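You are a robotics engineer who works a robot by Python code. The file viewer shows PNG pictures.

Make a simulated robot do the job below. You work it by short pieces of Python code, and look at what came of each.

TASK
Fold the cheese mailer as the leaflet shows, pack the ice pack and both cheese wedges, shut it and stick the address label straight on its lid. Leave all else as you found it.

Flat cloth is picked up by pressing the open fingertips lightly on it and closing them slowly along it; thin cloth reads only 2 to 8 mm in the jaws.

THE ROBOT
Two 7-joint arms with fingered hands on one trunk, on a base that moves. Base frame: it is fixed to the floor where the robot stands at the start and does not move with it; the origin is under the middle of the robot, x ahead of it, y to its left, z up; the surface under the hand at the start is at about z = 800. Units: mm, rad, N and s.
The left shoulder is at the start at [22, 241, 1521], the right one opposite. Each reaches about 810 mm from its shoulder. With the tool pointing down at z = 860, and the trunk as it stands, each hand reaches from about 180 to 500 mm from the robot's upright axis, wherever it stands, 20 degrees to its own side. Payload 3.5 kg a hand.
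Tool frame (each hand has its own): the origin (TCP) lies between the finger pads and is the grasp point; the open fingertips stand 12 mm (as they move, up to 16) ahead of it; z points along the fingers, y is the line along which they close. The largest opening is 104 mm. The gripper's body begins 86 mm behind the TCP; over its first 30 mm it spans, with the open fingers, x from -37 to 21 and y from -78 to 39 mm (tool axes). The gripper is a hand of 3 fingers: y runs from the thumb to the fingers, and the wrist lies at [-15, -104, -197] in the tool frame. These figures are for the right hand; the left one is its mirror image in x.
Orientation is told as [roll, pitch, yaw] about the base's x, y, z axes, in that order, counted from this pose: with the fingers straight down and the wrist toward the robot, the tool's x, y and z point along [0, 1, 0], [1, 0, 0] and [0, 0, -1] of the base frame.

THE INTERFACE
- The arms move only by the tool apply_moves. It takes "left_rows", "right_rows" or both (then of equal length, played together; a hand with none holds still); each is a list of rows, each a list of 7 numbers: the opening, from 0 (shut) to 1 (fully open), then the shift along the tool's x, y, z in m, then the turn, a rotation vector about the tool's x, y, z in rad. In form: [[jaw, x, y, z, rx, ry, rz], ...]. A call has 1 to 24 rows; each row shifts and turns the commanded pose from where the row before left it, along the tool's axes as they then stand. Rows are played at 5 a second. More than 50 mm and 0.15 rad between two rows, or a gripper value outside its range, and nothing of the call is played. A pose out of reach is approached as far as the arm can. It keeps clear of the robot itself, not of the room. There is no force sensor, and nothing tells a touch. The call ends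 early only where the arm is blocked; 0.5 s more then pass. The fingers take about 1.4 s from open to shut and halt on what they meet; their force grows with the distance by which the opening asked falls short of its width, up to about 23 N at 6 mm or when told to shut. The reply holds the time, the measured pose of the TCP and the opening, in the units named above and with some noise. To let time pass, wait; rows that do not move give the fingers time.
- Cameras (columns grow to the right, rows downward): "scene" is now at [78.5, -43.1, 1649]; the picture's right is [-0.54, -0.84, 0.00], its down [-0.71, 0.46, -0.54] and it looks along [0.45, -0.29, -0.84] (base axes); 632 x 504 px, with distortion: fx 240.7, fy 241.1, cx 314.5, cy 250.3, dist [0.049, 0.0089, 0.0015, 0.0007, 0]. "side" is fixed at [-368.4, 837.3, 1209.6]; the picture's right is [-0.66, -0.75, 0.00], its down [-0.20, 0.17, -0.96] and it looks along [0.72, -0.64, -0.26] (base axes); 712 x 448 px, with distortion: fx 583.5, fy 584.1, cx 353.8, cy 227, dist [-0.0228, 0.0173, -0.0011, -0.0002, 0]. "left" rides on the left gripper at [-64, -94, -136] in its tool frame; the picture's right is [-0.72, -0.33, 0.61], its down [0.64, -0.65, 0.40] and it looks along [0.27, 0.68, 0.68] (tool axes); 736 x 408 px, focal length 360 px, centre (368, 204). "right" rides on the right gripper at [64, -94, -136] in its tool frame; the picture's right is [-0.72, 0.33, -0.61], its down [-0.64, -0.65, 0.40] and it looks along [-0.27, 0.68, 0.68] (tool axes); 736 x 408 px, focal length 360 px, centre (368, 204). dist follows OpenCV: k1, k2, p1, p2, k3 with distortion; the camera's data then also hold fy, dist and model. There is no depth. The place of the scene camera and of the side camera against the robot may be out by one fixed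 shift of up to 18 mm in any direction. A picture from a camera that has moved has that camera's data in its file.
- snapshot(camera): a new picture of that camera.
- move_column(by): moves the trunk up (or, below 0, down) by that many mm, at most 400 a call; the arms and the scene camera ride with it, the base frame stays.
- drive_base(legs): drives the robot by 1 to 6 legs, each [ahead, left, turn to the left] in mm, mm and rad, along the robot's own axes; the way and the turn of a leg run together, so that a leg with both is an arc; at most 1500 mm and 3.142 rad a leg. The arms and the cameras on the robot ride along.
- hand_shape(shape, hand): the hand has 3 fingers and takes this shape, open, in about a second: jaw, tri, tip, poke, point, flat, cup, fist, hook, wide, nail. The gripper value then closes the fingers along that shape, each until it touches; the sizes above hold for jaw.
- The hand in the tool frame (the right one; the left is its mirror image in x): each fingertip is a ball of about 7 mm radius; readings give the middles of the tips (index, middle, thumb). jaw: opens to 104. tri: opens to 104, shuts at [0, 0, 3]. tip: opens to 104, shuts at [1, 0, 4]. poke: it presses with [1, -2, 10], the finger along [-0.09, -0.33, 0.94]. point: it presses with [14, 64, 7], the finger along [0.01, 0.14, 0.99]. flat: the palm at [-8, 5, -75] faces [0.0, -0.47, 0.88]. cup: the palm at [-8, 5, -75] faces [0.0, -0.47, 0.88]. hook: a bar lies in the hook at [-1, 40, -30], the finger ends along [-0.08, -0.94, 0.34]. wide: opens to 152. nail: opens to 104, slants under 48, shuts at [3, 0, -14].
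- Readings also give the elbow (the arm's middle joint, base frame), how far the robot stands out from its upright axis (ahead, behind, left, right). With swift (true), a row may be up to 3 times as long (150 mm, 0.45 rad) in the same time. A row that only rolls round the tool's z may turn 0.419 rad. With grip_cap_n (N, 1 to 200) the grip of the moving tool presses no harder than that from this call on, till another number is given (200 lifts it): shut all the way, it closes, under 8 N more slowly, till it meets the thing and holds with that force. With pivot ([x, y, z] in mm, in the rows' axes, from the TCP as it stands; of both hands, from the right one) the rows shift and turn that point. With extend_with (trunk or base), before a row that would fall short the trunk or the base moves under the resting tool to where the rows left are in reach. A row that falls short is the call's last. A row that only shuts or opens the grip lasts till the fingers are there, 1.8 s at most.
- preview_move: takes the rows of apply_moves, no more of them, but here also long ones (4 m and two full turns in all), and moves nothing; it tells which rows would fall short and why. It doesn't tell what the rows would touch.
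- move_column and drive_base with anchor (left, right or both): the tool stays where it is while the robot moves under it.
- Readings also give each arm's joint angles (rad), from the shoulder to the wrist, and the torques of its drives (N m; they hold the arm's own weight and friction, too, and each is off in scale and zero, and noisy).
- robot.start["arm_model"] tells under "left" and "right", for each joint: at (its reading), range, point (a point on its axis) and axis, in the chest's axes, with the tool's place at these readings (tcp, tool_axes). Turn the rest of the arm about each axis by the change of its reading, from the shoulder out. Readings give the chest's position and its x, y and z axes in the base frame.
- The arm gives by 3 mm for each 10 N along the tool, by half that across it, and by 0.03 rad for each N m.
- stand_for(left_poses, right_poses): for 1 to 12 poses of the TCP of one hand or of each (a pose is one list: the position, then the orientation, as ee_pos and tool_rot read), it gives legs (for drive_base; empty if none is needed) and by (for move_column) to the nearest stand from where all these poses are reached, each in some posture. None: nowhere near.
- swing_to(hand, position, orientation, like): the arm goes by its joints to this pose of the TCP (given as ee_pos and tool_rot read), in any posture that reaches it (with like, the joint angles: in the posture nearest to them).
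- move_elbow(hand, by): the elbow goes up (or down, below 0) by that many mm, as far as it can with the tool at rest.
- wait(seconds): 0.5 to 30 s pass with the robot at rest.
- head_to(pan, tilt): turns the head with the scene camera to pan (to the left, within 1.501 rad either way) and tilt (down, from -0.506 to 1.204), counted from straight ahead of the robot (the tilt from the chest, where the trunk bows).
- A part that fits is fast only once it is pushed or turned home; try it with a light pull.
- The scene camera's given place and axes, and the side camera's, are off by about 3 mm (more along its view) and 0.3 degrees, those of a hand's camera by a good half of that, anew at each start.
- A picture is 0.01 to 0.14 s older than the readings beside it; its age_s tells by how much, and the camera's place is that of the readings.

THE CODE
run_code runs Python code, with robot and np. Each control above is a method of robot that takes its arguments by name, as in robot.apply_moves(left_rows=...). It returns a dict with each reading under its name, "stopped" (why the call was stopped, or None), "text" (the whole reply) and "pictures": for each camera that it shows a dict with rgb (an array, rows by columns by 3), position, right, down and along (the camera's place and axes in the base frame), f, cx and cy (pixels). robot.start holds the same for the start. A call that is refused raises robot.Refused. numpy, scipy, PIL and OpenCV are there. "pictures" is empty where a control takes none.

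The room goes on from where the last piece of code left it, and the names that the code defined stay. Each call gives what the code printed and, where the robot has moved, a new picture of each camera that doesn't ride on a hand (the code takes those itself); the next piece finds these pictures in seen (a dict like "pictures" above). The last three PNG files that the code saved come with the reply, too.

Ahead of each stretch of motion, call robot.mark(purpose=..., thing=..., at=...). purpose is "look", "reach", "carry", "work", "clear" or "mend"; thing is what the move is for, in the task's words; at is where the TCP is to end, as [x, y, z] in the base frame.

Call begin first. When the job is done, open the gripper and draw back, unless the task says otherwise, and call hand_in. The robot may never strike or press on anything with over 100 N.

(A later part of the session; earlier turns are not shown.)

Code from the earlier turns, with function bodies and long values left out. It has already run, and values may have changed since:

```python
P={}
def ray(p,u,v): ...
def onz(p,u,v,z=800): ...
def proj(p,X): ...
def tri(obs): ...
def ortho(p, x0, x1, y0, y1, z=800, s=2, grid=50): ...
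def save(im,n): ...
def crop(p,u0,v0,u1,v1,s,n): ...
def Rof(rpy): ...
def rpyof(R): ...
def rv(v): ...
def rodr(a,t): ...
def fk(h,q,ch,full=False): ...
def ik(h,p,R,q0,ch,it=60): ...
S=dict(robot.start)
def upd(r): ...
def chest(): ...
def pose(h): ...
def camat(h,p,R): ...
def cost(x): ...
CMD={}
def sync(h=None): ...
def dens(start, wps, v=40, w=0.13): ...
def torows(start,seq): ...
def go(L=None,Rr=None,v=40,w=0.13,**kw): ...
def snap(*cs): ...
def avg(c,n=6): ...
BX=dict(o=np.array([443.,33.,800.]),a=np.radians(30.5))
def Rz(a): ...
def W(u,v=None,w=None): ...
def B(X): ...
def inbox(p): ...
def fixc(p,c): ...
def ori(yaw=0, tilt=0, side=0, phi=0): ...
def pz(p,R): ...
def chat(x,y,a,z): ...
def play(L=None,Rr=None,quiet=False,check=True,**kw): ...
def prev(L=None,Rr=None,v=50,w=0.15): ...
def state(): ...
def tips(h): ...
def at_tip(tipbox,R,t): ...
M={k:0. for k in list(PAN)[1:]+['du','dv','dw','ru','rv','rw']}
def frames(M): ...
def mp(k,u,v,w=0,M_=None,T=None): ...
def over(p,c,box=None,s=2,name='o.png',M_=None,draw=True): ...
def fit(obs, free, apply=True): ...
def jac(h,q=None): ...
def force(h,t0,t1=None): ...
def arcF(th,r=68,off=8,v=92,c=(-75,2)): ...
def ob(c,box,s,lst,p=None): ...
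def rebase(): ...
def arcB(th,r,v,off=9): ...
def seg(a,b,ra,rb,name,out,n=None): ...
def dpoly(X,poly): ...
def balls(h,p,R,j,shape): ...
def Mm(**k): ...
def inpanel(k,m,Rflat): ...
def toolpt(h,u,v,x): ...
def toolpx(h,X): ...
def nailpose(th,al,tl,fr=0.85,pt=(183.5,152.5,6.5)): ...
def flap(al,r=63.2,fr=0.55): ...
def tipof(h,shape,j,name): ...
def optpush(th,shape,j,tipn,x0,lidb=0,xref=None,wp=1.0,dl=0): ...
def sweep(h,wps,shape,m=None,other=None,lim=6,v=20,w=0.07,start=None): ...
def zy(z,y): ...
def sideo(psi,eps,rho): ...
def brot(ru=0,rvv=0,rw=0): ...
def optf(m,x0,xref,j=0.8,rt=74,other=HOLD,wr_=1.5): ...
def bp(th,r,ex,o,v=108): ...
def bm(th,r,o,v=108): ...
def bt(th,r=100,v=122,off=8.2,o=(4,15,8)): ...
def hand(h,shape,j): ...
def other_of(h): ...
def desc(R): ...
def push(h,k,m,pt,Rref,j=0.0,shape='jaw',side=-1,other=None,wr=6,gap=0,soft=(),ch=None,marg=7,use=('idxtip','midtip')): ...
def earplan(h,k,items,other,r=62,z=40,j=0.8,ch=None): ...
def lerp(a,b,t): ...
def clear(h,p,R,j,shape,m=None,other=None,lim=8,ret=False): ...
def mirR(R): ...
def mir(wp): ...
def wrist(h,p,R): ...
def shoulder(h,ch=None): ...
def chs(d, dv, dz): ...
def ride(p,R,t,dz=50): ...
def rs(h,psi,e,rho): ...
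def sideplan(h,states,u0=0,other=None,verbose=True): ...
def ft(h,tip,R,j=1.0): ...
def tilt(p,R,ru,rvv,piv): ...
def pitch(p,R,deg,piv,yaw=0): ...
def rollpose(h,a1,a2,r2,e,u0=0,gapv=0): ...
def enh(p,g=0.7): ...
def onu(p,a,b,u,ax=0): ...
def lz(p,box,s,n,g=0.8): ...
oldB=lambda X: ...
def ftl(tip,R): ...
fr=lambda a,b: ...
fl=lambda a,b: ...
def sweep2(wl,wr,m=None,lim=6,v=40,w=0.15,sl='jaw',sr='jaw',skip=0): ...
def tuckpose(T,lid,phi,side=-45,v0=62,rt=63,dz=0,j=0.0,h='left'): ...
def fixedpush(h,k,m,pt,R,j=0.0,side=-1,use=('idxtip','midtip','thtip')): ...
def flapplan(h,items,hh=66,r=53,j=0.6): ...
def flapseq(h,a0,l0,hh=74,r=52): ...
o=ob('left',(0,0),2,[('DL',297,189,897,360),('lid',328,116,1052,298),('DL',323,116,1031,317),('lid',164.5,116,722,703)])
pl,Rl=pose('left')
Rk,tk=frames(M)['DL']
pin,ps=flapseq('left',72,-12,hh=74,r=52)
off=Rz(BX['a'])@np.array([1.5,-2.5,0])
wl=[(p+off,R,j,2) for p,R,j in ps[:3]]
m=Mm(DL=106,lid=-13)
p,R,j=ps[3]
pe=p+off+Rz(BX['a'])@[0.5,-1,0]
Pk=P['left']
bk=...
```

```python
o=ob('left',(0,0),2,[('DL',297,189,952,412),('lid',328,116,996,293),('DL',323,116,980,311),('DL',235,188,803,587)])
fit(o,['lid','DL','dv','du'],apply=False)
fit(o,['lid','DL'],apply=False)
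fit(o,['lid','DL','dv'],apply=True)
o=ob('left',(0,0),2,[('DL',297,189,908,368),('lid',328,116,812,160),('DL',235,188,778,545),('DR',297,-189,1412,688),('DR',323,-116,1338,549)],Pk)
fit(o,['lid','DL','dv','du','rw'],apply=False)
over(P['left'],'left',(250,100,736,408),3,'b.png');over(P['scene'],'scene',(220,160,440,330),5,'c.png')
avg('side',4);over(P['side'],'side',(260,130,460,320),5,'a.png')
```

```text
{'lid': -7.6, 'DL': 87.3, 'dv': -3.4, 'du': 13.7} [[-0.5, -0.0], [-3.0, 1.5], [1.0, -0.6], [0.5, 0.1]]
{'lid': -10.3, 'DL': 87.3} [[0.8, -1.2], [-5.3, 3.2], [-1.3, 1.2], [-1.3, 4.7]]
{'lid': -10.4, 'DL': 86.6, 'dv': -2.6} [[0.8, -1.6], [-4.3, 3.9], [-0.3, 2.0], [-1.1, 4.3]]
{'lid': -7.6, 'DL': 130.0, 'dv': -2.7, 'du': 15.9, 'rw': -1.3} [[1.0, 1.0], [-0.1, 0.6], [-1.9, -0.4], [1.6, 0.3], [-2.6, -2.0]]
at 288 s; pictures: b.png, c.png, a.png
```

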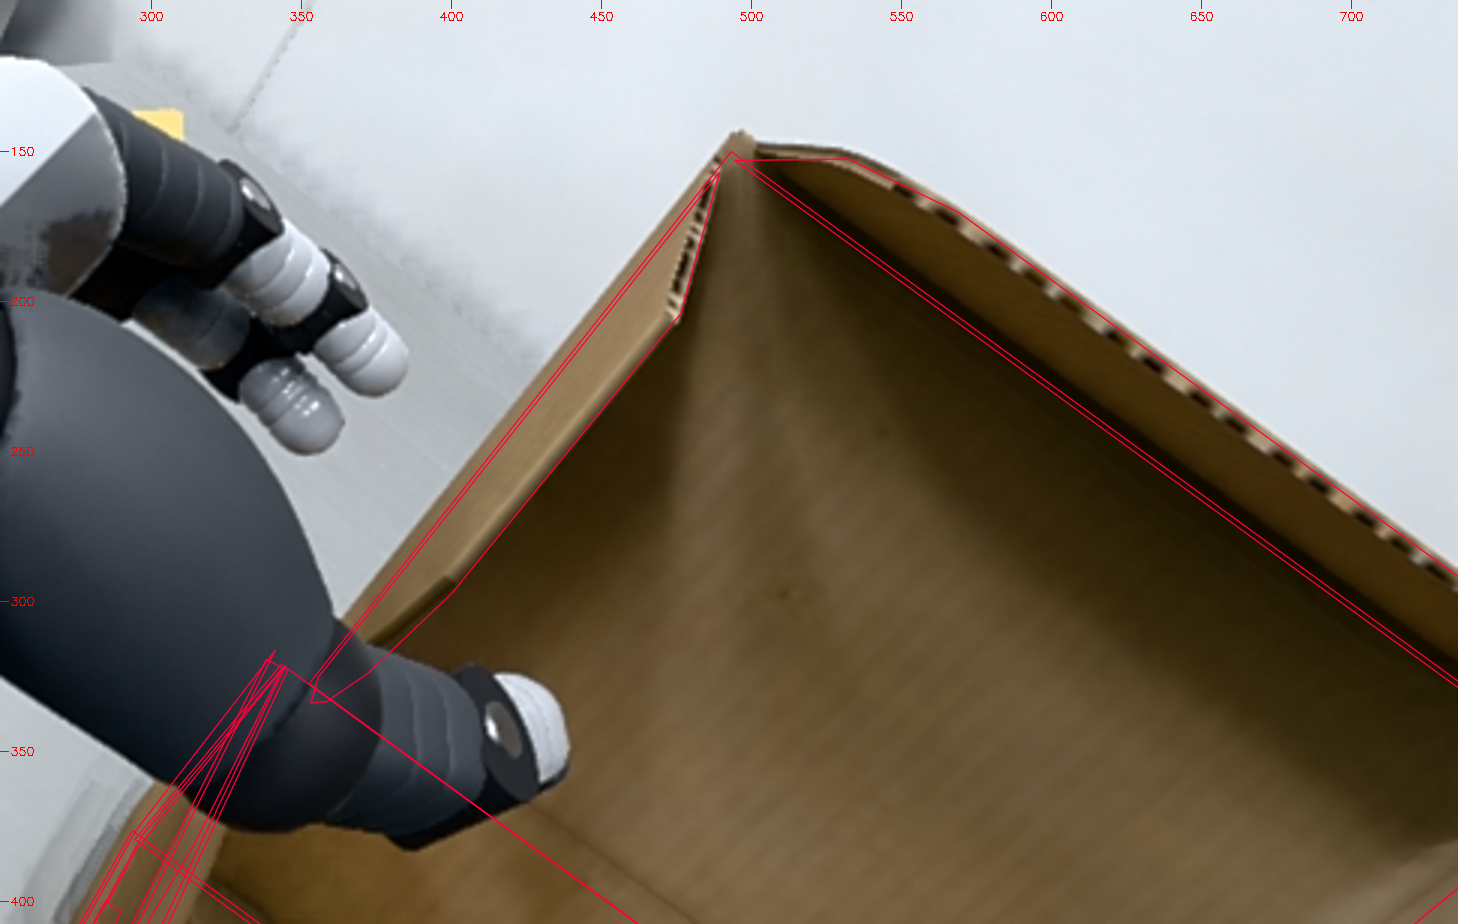

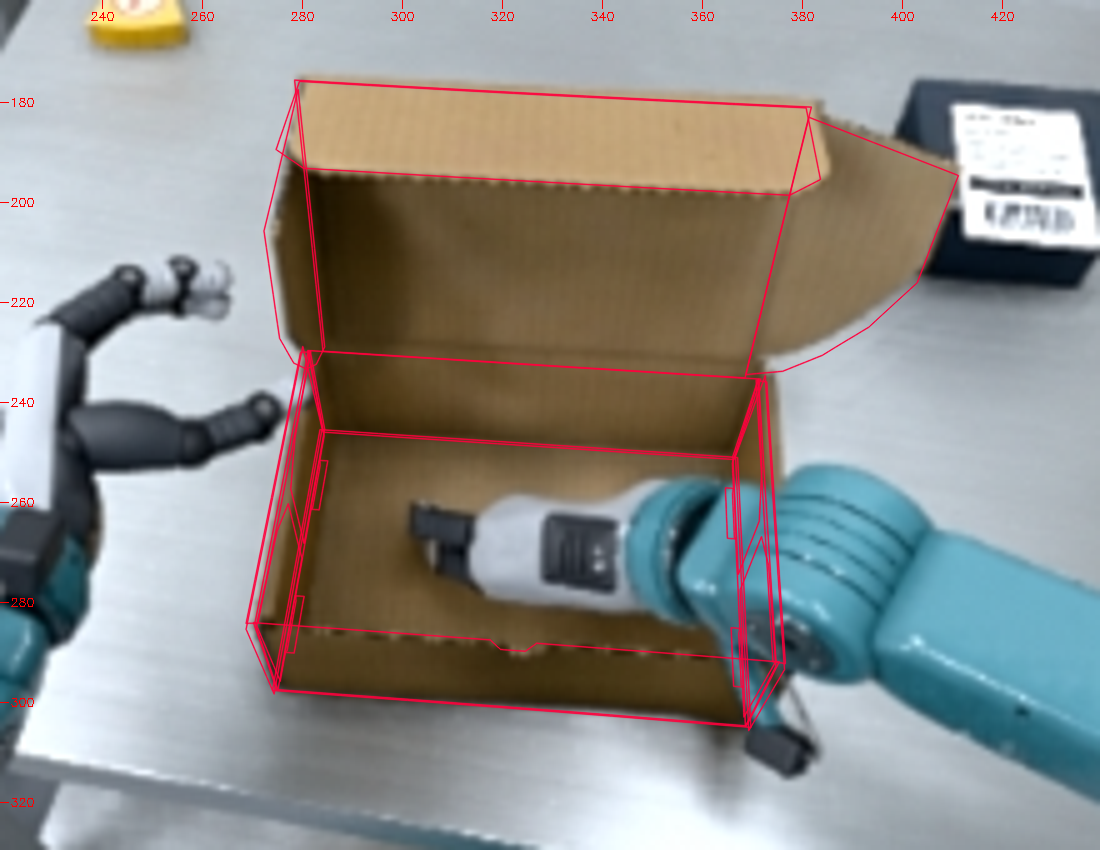

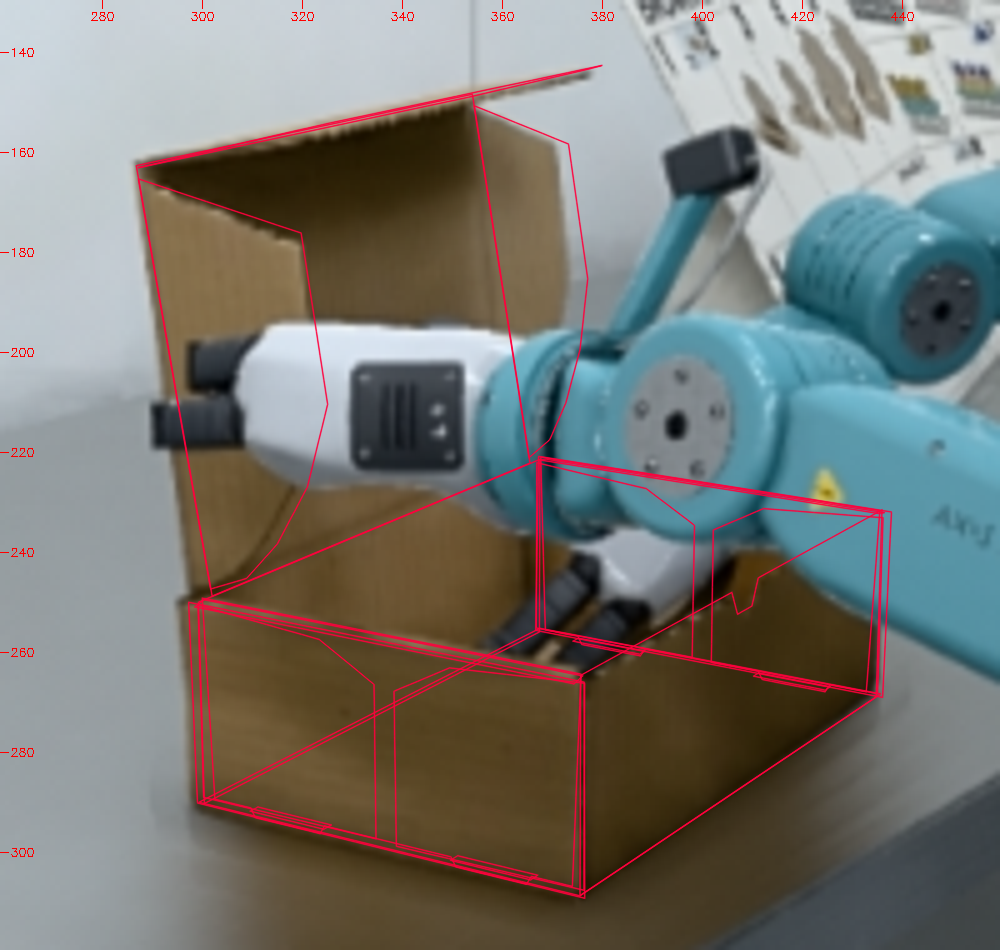

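```python
M.update(du=3.5,dv=-2.6,rw=-1.0)
fit(o,['lid','DL','B','dv','dw'],apply=False)
fit(o,['lid','DL','B'],apply=False)
o2=ob('left',(0,0),2,[('DL',297,189,952,412),('lid',328,116,996,293),('DL',323,116,980,311),('DL',235,188,803,587)])
fit(o2,['lid','DL','B'],apply=True)
over(P['left'],'left',(250,100,736,408),3,'b.png');over(P['scene'],'scene',(220,160,440,330),5,'c.png');over(P['side'],'side',(260,130,460,320),5,'a.png')
```

```text
{'lid': -30.9, 'DL': 188.8, 'B': 103.1, 'dv': 2.5, 'dw': 7.0} [[0.4, -0.4], [-10.6, 0.7], [14.6, -15.5], [1.4, 6.0], [-8.8, -0.2]]
{'lid': -17.9, 'DL': 193.8, 'B': 93.7} [[1.3, -1.7], [-4.0, 5.2], [16.8, -21.6], [0.1, 4.6], [-7.2, 0.8]]
{'lid': -2.5, 'DL': 87.8, 'B': 83.9} [[-0.5, -0.3], [-5.0, 1.6], [-1.0, -0.5], [0.2, 0.9]]
at 288 s; pictures: b.png, c.png, a.png
```

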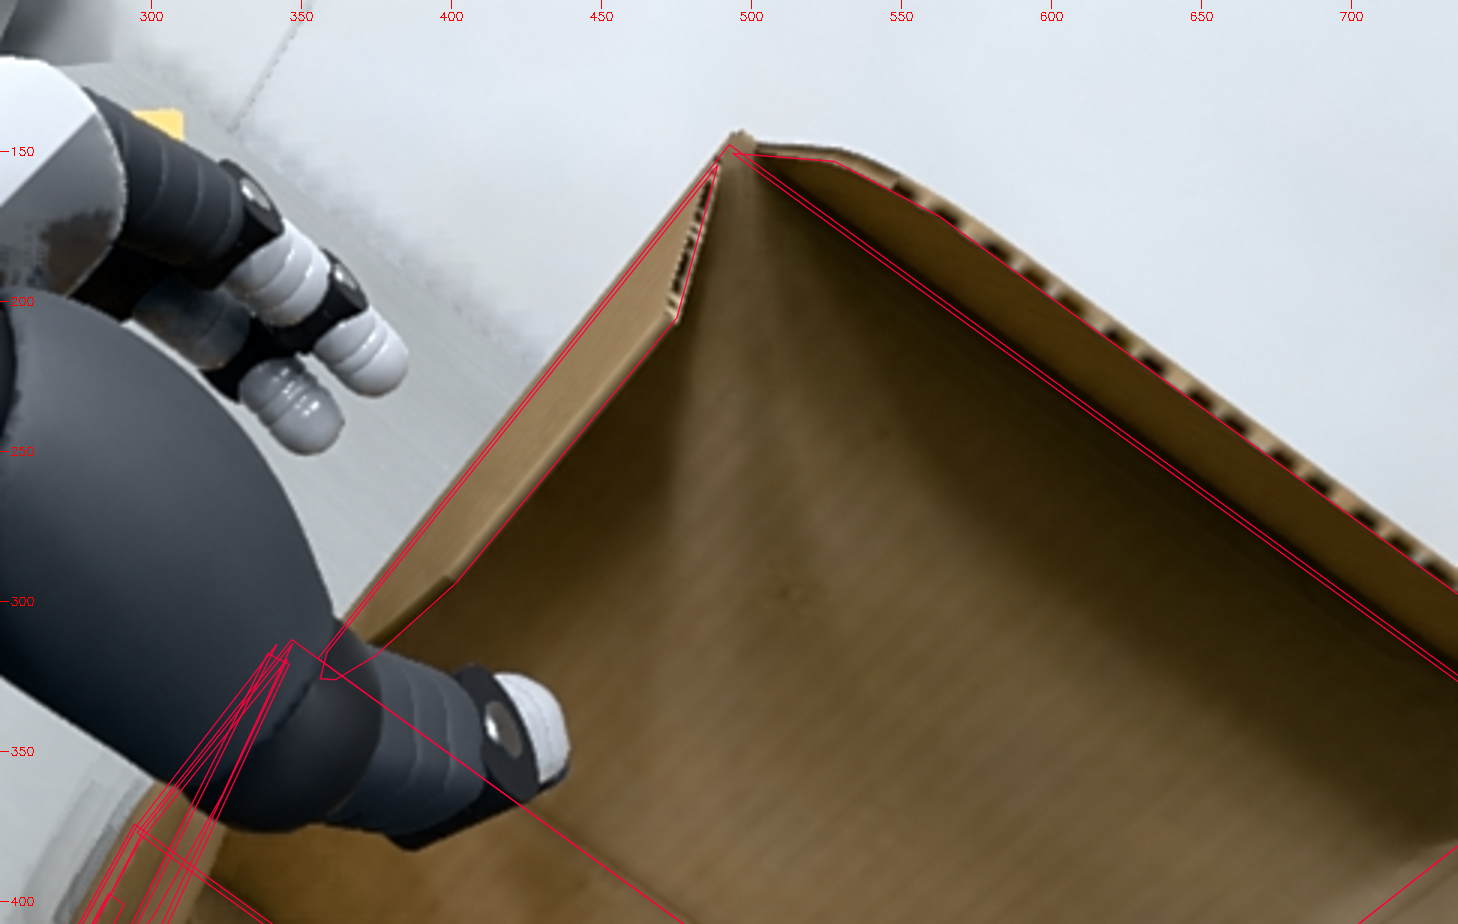

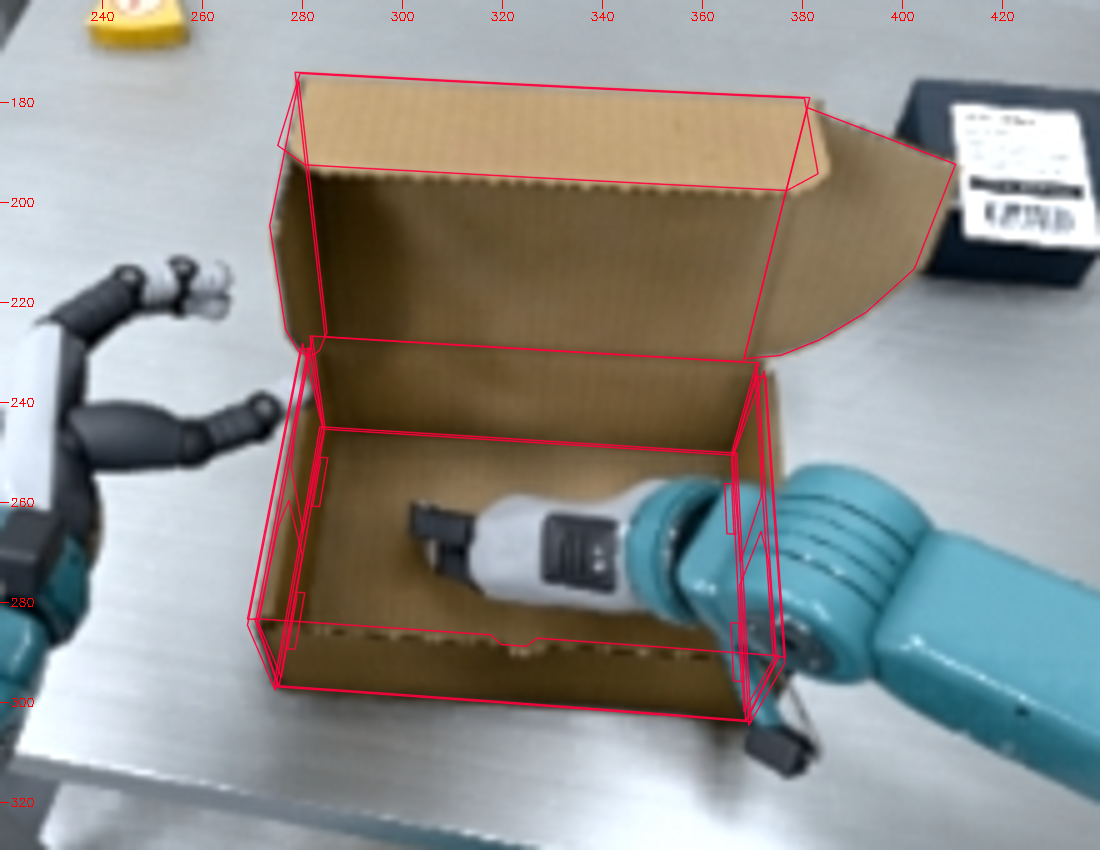

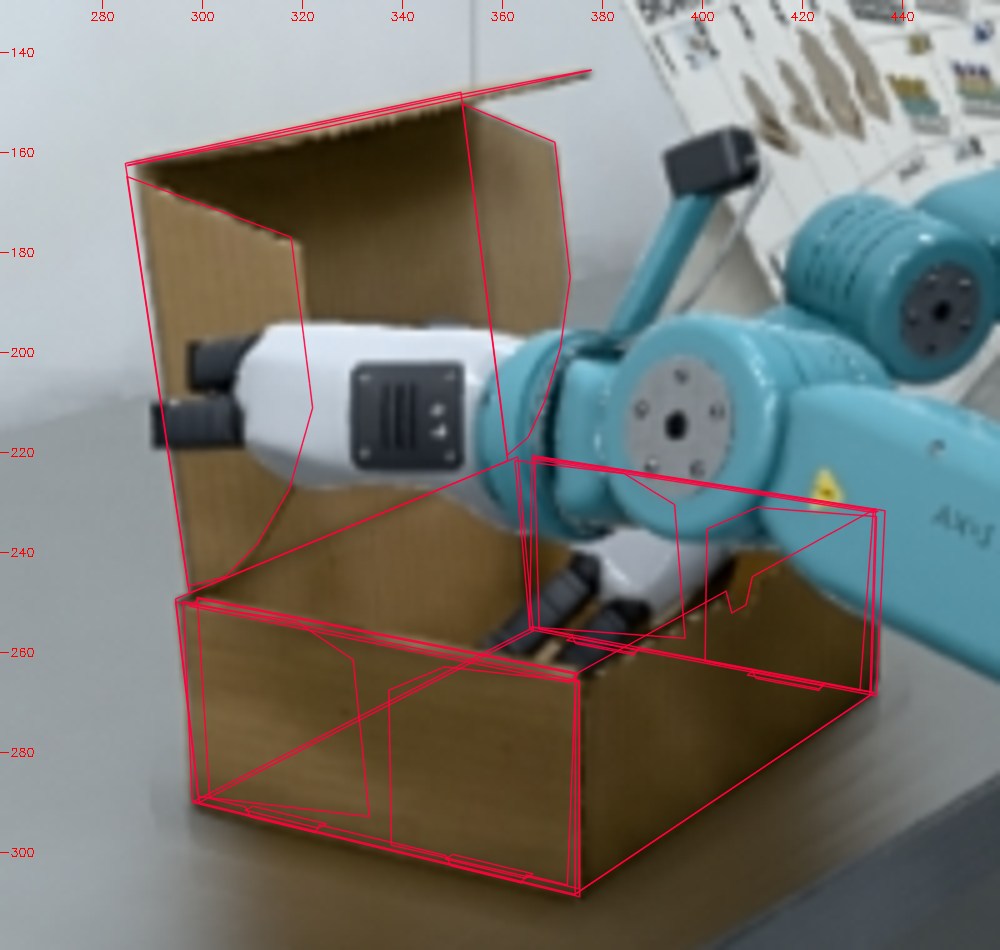

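```python
M.update(B=84.5,lid=-2.8,du=3.0);rebase()
def flapseq2(h,hh=74,r=52,l=-2.8):
    k='DL' if h=='left' else 'DR';sv=1 if h=='left' else -1;pin=[];ps=[];q=S[h+'_joint angles'];pt=(164.5+hh,sv*(116+r))
    for a,dl,psi,dv,rho in [(0,0,-6,0,3),(18,0,-16,-1.5,1),(38,0,-27,-3.5,-1),(55,-0.5,-37,-4.5,-3),(72,-1,-46,-5,-4)]:
        m=Mm(**{k:a,'lid':l+dl});R=rs(h,psi,16,rho);p=W(mp(k,*pt,0,m)+[0,sv*dv,0])-R@[0,0,3];pin.append((p,R,0.0))
        q,e1,e2=ik(h,p,R,q,chest());print(a,np.round(B(p)),np.round(q,1),round(e1),clear(h,p,R,0,'jaw',m,None,lim=3))
    for a,dl,psi,j,dv in [(78,-1,-44,0.18,-3.5),(88,-1,-40,0.34,-4.5),(106,-1.5,-34,0.42,-4.5),(124,-3,-30,0.42,-5.5)]:
        m=Mm(**{k:a,'lid':l+dl});R=rs(h,psi,14,-2);p=fixedpush(h,k,m,pt,R,j,use=('idxtip','midtip'))+Rz(BX['a'])@[0,sv*dv,0];ps.append((p,R,j))
        q,e1,e2=ik(h,p,R,q,chest());print(a,np.round(B(p)),np.round(q,1),round(e1),clear(h,p,R,j,'jaw',m,None,lim=5))
    return pin,ps
pinR,psR=flapseq2('right')
RH=ori(90,2.3,-33);LH=mirR(RH)
p0,R0r,_=pinR[0]
pre=(p0+R0r@[0,0,-48],R0r,0.36)
a=(W(-14,-22,108),RH,0.9)
def mid(a,b,t,pos,j): return (W(*pos),lerp(a,b,t)[1],j)
wr=[(W(7,-10,20),RH,1.0,1),a,mid(a,pre,0.3,(-30,-90,150),0.7),mid(a,pre,0.65,(0,-185,172),0.5),mid(a,pre,0.9,(60,-226,174),0.4),pre]
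l0=CMD['left'];lt=(W(-12,22,108),LH,1.0)
wl=[mid(l0,lt,0.1,(-15,140,180),0.6),mid(l0,lt,0.45,(-45,110,170),0.8),mid(l0,lt,0.8,(-35,55,140),1.0),lt,(W(6,11,45),LH,1.0),(W(6,11,22),LH,1.0,2)]
for h,ws in (('right',wr),('left',wl)):
    q=S[h+'_joint angles']
    for w_ in ws:
        q,e1,e2=ik(h,w_[0],w_[1],q,chest());print(h,np.round(B(w_[0])),np.round(q,2),round(e1),round(e2,2),clear(h,w_[0],w_[1],w_[2],'jaw',None,None,lim=14))
print(len(dens(CMD['right'],wr,40,0.145)),len(dens(CMD['left'],wl,40,0.145)))
print(sweep2(wl,wr,lim=12,skip=1,w=0.145))
```

```text
[435.77741974  68.50459829 800.        ] 16.47953444237749
0 [ 102. -171.  157.] [ 1.4  0.8 -2.1  1.4  1.2  0.6  1.6] 0 {'thtip-DR': -1, 'idxtip-DR': -1, 'midtip-DR': 0}
18 [  86. -167.  160.] [ 1.1  0.9 -1.8  1.6  1.7  0.5  1. ] 0 {'idxtip-DR': -2, 'thtip-DR': -1, 'midtip-DR': 0}
38 [  69. -156.  162.] [ 1.   0.9 -1.8  1.8  2.1  0.7  0.5] 0 {'idxtip-DR': -5, 'midtip-DR': -1, 'thtip-DR': 1, 'idx-DR': 3}
55 [  59. -144.  164.] [ 1.   0.9 -1.8  1.9  2.3  1.   0.3] 0 {'idxtip-DR': -7, 'midtip-DR': -3, 'idx-DR': 1, 'thtip-DR': 2}
72 [  53. -129.  165.] [ 0.9  0.8 -1.8  1.9  2.4  1.2  0.1] 0 {'idxtip-DR': -8, 'midtip-DR': -4, 'idx-DR': 0, 'thtip-DR': 3}
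78 [  42. -123.  167.] [ 0.9  0.8 -1.8  2.   2.4  1.2  0.2] 0 {'idxtip-DR': -3, 'midtip-DR': 0, 'idx-DR': 5}
88 [  32. -109.  167.] [ 0.9  0.8 -1.8  2.   2.3  1.2  0.2] 0 {'idxtip-DR': -4, 'midtip-DR': -1, 'idx-DR': 4}
106 [ 27. -93. 167.] [ 1.   0.8 -1.8  2.   2.3  1.1  0.2] 0 {'idxtip-DR': -4, 'midtip-DR': -1, 'idx-DR': 4}
124 [ 32. -77. 167.] [ 1.   0.8 -1.8  1.9  2.3  1.   0.2] 0 {'idxtip-DR': -5, 'midtip-DR': -2, 'idx-DR': 3}
right [  7. -10.  20.] [ 0.65  0.45 -1.23  1.61  0.58 -0.57 -0.65] 0 0.0 {'thtip-base': 5, 'idxtip-base': 5, 'thtip-table': 9, 'idxtip-table': 9, 'th-base': 12, 'idx-base': 12}
right [-14. -22. 108.] [ 0.68  0.57 -1.15  1.96  0.59 -0.83 -0.53] 0 0.0 {}
right [-30. -90. 150.] [ 0.55  0.86 -0.91  2.05  1.09 -0.61 -0.3 ] 0 0.0 {}
right [  -0. -185.  172.] [ 0.37  1.01 -0.67  1.79  2.08 -0.49 -0.52] 0 0.0 {}
right [  60. -226.  174.] [ 0.42  0.91 -0.63  1.5   2.35 -0.55 -0.3 ] 0 0.0 {}
right [  97. -217.  170.] [ 0.52  0.82 -0.7   1.38  2.37 -0.51 -0.13] 0 0.0 {}
left [-15. 140. 180.] [-0.32  0.36 -0.23  2.16 -0.18 -0.26  1.59] 0 0.0 {}
left [-45. 110. 170.] [-0.04  0.87 -0.59  2.19 -0.29 -0.21  1.32] 0 0.0 {}
left [-35.  55. 140.] [ 0.96  0.9  -1.57  2.15  0.04 -0.47  0.67] 0 0.0 {}
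left [-12.  22. 108.] [ 1.3   0.61 -1.9   1.98  0.26 -0.6   0.31] 0 0.0 {}
left [ 6. 11. 45.] [ 1.16  0.51 -1.89  1.73  0.16 -0.47  0.33] 0 0.0 {}
left [ 6. 11. 22.] [ 1.1   0.49 -1.87  1.66  0.11 -0.43  0.33] 0 0.0 {'thtip-base': 7, 'idxtip-base': 7, 'thtip-table': 11, 'idxtip-table': 11}
22 24
(24, {'l:thtip-base': (7, 23), 'l:idxtip-base': (7, 23), 'l:thtip-table': (11, 23), 'l:idxtip-table': (11, 23)})
at 288 s; pictures: none, as the robot has not moved
```

```python
print([ (j['range']) for j in robot.start['arm_model']['right']['joints']] if 'joints' in robot.start['arm_model']['right'] else robot.start['arm_model']['right'])
prev(wl,wr,v=40,w=0.145)
prev(None,wr+[(p0,R0r,0.36)]+pinR[1:]+psR,v=60,w=0.2)
```

```text
{'at': [-0.20525, 0.69167, -0.10036, 1.96437, 0.41591, -1.00217, 0.3838], 'range': [[-1.15192, 2.96706], [-0.40143, 2.56563], [-2.56563, 2.56563], [0.03491, 2.51327], [-2.86234, 2.86234], [-2.00713, 2.00713], [-3.00197, 3.00197]], 'point': [[20.0, -173.5, 0.0], [20.0, -240.5, 0.0], [5.8, -298.2, -68.2], [0.3, -430.7, -235.0], [91.1, -418.6, -254.0], [270.5, -358.8, -245.7], [303.8, -358.8, -289.5]], 'axis': [[0.0, -1.0, 0.0], [-0.979, 0.0, 0.2039], [-0.157, -0.6378, -0.754], [0.2275, -0.7663, 0.6009], [0.9478, 0.3159, 0.044], [0.2984, -0.927, 0.2271], [0.6052, -0.0002, -0.7961]], 'slides': [False, False, False, False, False, False, False], 'tcp': [375.8, -343.8, -442.5], 'tool_axes': [[-0.0004, 1.0, -0.0006], [1.0, 0.0004, 0.0043], [0.0043, -0.0006, -1.0]], 'A': [array([ 0., -1.,  0.]), array([-0.97899207,  0.        ,  0.20389835]), array([-0.15700362, -0.63781472, -0.7540174 ]), array([ 0.227494  , -0.76627979,  0.60088415]), array([0.94777458, 0.31589153, 0.04399882]), array([ 0.29840806, -0.92702504,  0.22710614]), array([ 6.05187203e-01, -1.99995771e-04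, -7.96083167e-01])], 'P': [array([  20. , -173.5,    0. ]), array([  20. , -240.5,    0. ]), array([   5.8, -298.2,  -68.2]), array([ 3.000e-01, -4.307e+02, -2.350e+02]), array([  91.1, -418.6, -254. ]), array([ 270.5, -358.8, -245.7]), array([ 303.8, -358.8, -289.5])], 'lo': array([-1.15192, -0.40143, -2.56563,  0.03491, -2.86234, -2.00713,
       -3.00197]), 'hi': array([2.96706, 2.56563, 2.56563, 2.51327, 2.86234, 2.00713, 3.00197])}
24 every row is in reach
left fingertips at the last pose, as now bent (base frame): [[443.0, 45.0, 819.0], [456.0, 50.0, 828.0], [427.0, 115.0, 820.0]]
right fingertips at the last pose, as now bent (base frame): [[645.0, -97.0, 972.0], [648.0, -100.0, 956.0], [531.0, -120.0, 973.0]]
26 every row is in reach
right fingertips at the last pose, as now bent (base frame): [[544.0, -4.0, 974.0], [546.0, -8.0, 958.0], [430.0, 19.0, 965.0]]
at 288 s; pictures: scene, side
```

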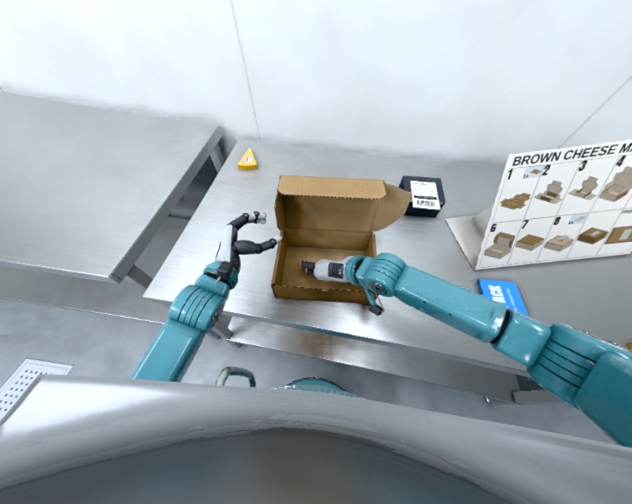

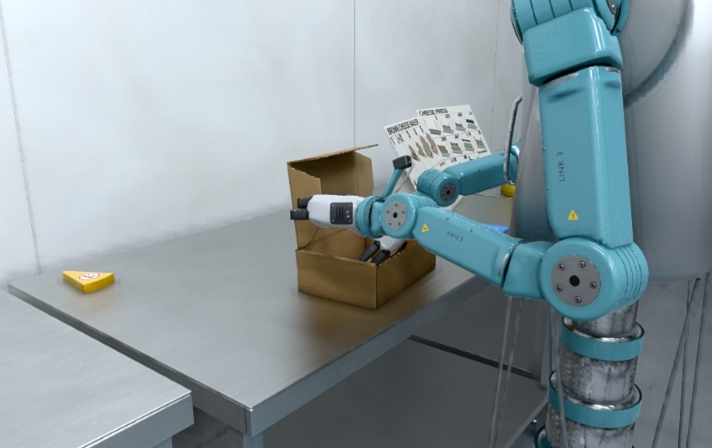

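```python
robot.mark(purpose='reach',thing='right dust flap of the lid, and the mailer floor to hold it',at=list(map(float,pre[0])))
go(L=wl,Rr=wr,v=40,w=0.145)
t0R=list(S['right_joint torques']);t0L=list(S['left_joint torques']);print(tips('left'))
for c in ['left','right','scene']: avg(c,3)
over(P['right'],'right',None,2,'a.png');over(P['left'],'left',None,2,'b.png');over(P['scene'],'scene',(220,160,440,330),5,'c.png')
```

```text
left box [ 4.2 10.9 24.2] gap 99.1 err [-1.8 -0.1  2.2] [0.004 0.002 0.001] q [1.08, 0.508, -1.834, 1.682, 0.145, -0.457, 0.265]
right box [  97.6 -215.9  170.2] gap 38.6 err [ 0.3  0.9 -0.2] [-0.001 -0.002 -0.002] q [0.494, 0.815, -0.658, 1.391, 2.313, -0.515, -0.084]
[[  1.1862972  -44.34472241  19.67746502]
 [ 15.34282603 -47.50001455  28.85007767]
 [  4.87598266  69.4039266   21.63732976]]
at 294 s; pictures: scene, side, a.png, b.png, c.png
```

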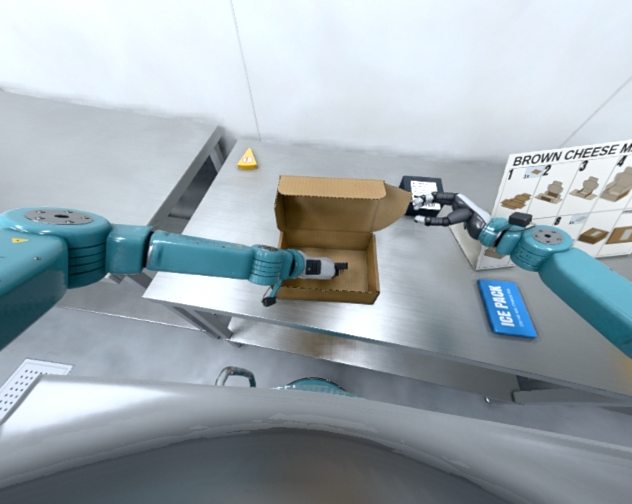

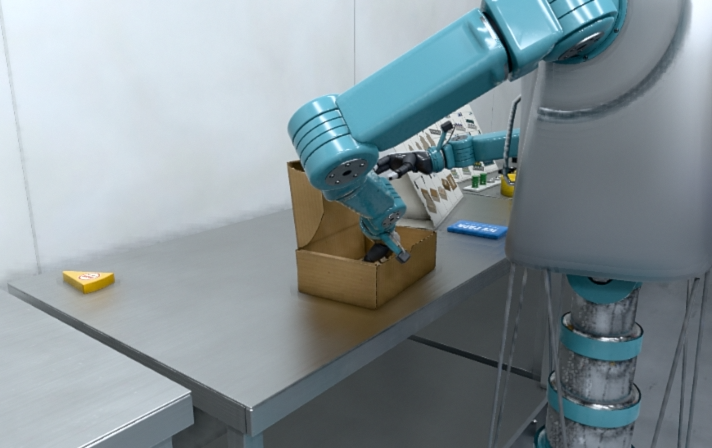

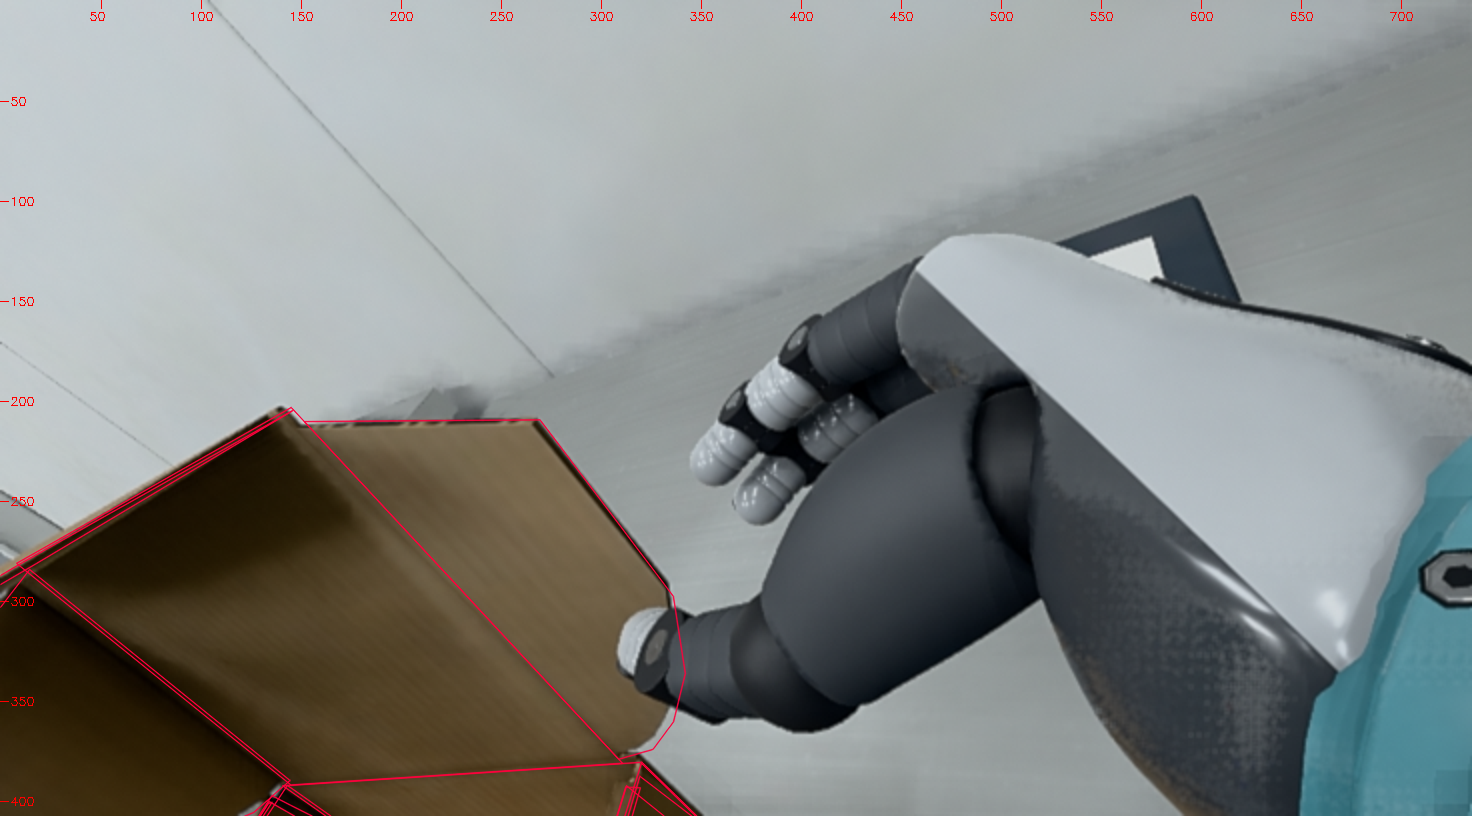

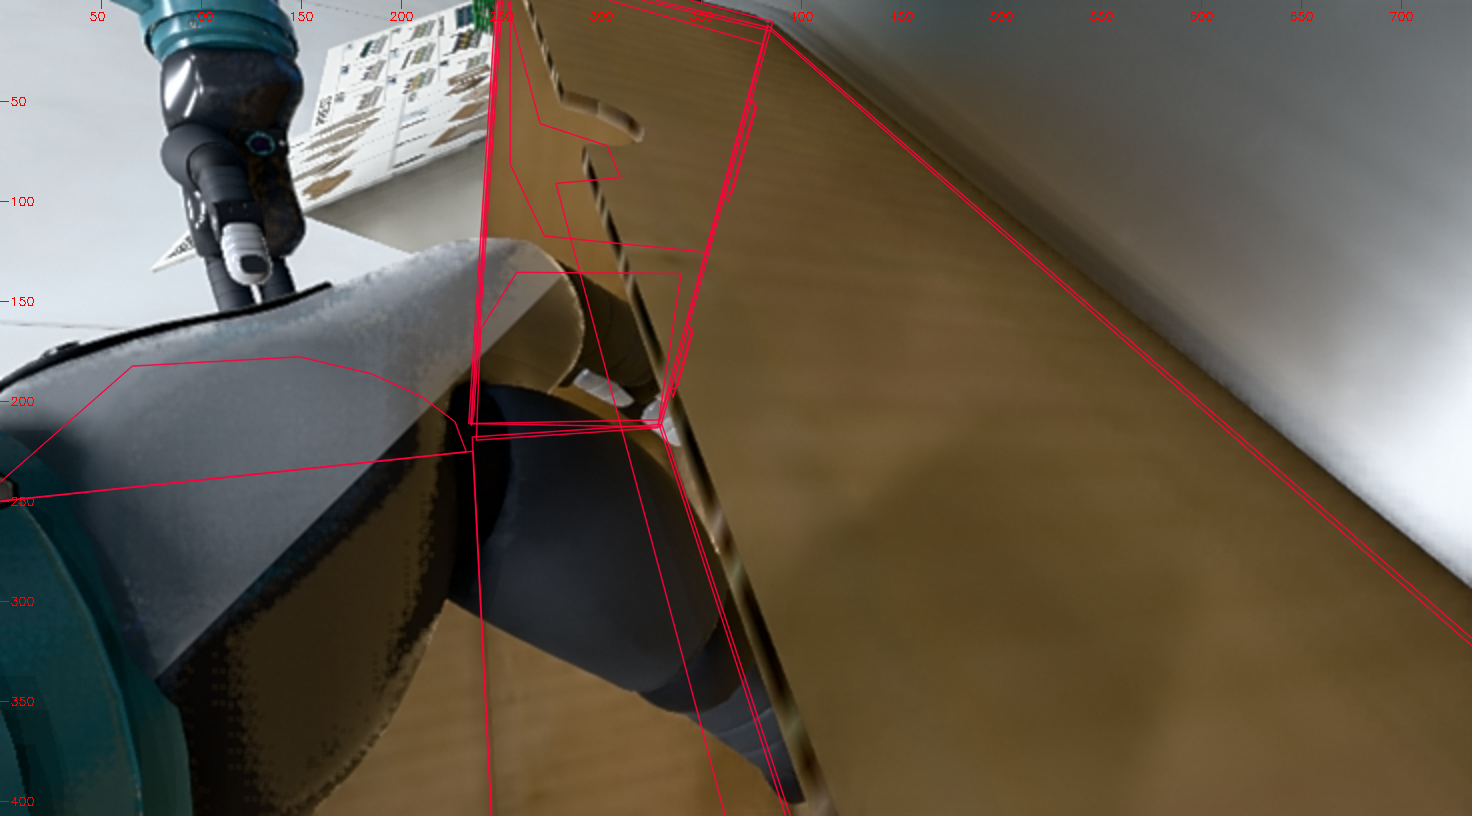

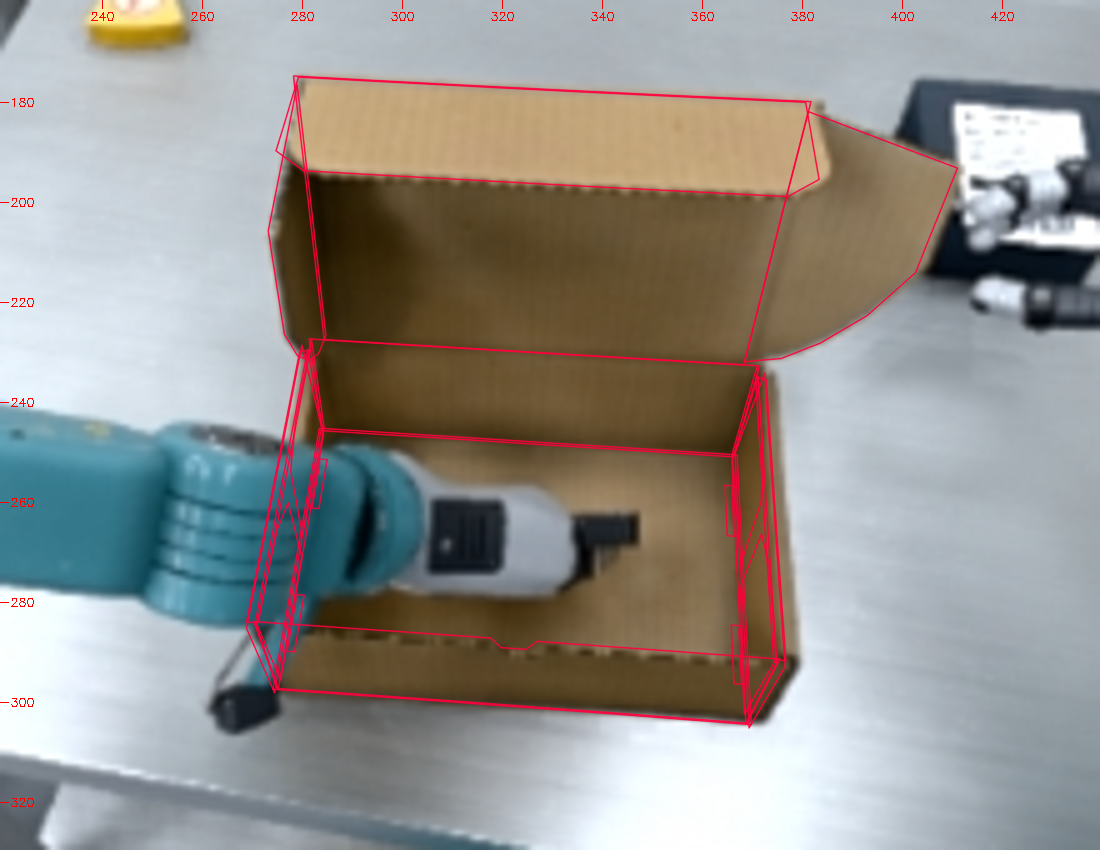

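```python
robot.mark(purpose='reach',thing='right dust flap of the lid',at=list(map(float,p0)))
LH2=mirR(ori(90,1.4,-33))
go(L=[(W(6,11,10),LH2,1.0,1),(W(5,11,-4),LH2,1.0,3)],Rr=[(p0+R0r@[0,0,-10],R0r,0.3,2),(p0,R0r,0.22,2)],quiet=True)
robot.mark(purpose='work',thing='fold the right dust flap of the lid',at=list(map(float,pinR[-1][0])))
go(Rr=[(p0,R0r,0.0,1)],quiet=True)
state();print(tips('left'),tips('right'),force('left',t0L),force('right',t0R))
for c in ['right']: avg(c,2)
over(P['right'],'right',None,2,'a.png')
```

```text
left box [5.5 7.3 9.8] gap 101.6 err [ 0.5 -3.7 13.8] [-0.024 -0.015 -0.003] q [1.028, 0.485, -1.805, 1.621, 0.098, -0.421, 0.267]
right box [ 102.7 -169.8  156.1] gap 0.1 err [ 0.6  1.1 -1.1] [-0.002  0.    -0.   ] q [0.532, 0.737, -0.749, 1.391, 2.264, -0.415, -0.063]
[[  1.98247679 -51.49208847   6.90432199]
 [ 16.44068904 -50.98631168  15.48303333]
 [  5.01731511  70.58912104   7.37127102]] [[ 109.91468748 -163.84201707  163.39270529]
 [ 109.67527487 -170.93741221  143.93819297]
 [  97.56915959 -165.71646988  157.15536869]] (array([ 4. ,  0.8, 27. ]), array([ 0.29, -0.32, -0.33,  0.23,  0.25, -1.15, -0.45])) (array([-3.1, -0.2, -2.4]), array([ 0.22,  0.14, -0.27,  0.05, -0.13,  0.04,  0.  ]))
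at 297 s; pictures: scene, side, a.png
```

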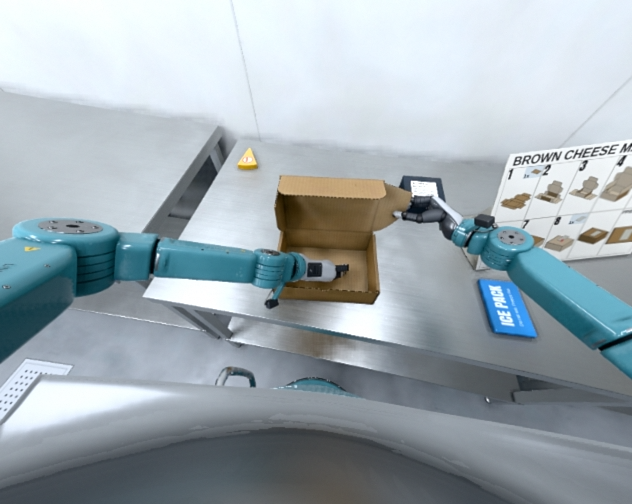

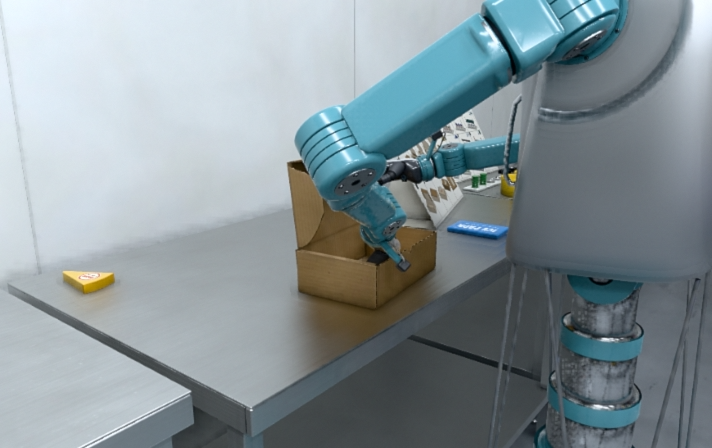

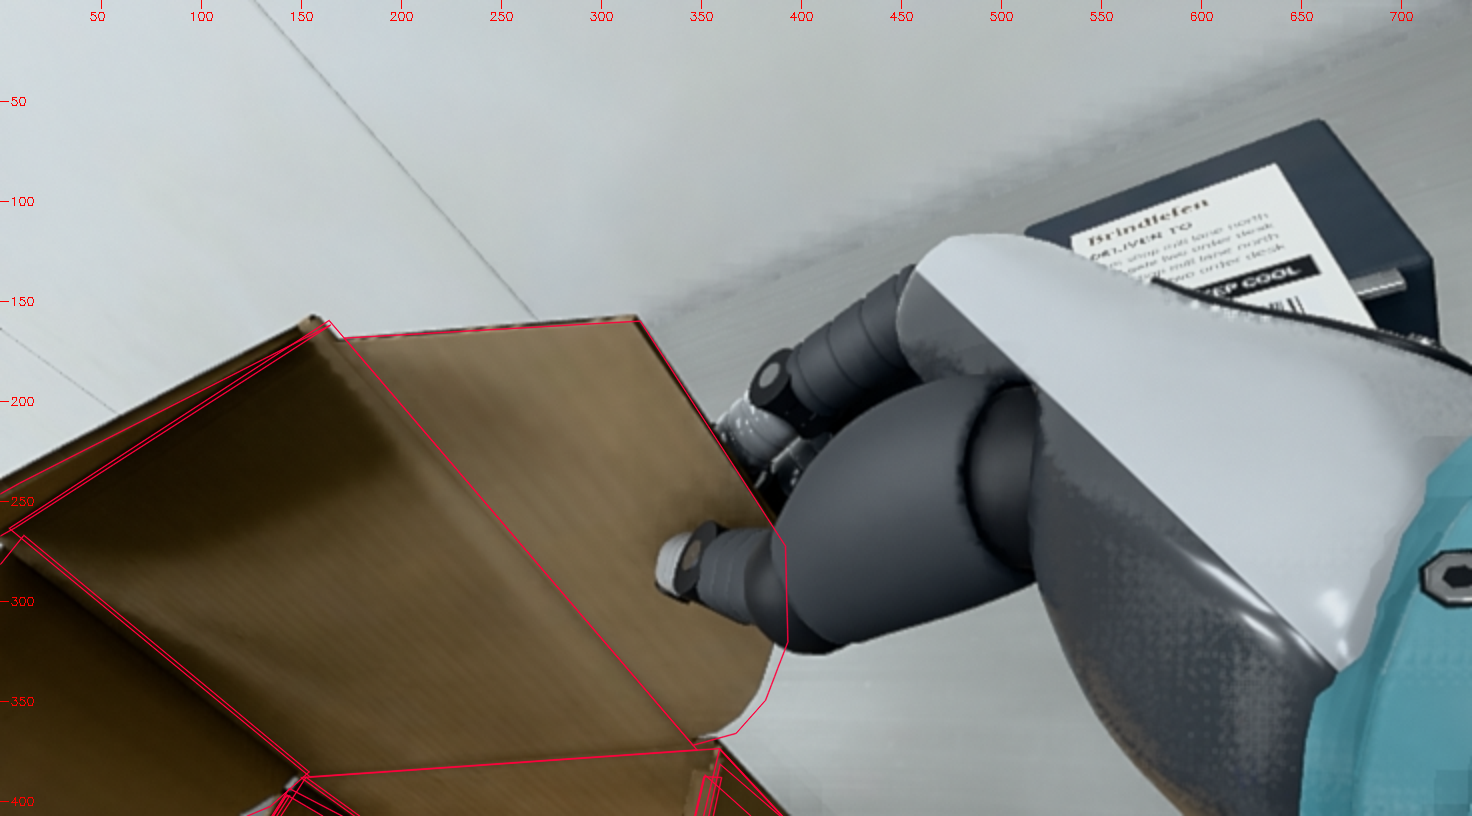

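```python
go(Rr=[(p,R,j,2) for p,R,j in pinR[1:]],quiet=True)
state();print(tips('right'))
for c in ['right','scene']: avg(c,1)
m=Mm(DR=72,lid=-3.8)
over(P['right'],'right',None,2,'a.png',M_=m);over(P['scene'],'scene',(220,160,440,330),5,'c.png',M_=m)
```

```text
left box [ 6.3  8.4 10. ] gap 101.5 err [ 1.3 -2.6 14. ] [-0.028 -0.018  0.005] q [1.019, 0.492, -1.796, 1.62, 0.091, -0.414, 0.272]
right box [  54.9 -134.1  162.1] gap 0.5 err [ 2.1 -5.  -2.9] [-0.002  0.002 -0.018] q [0.354, 0.705, -1.038, 1.946, 2.318, 0.901, -0.244]
[[  64.61761593 -135.06492133  169.52822092]
 [  58.69634191 -138.33026114  150.85615436]
 [  53.49736465 -127.64642502  162.49644135]]
at 299 s; pictures: scene, side, a.png, c.png
```

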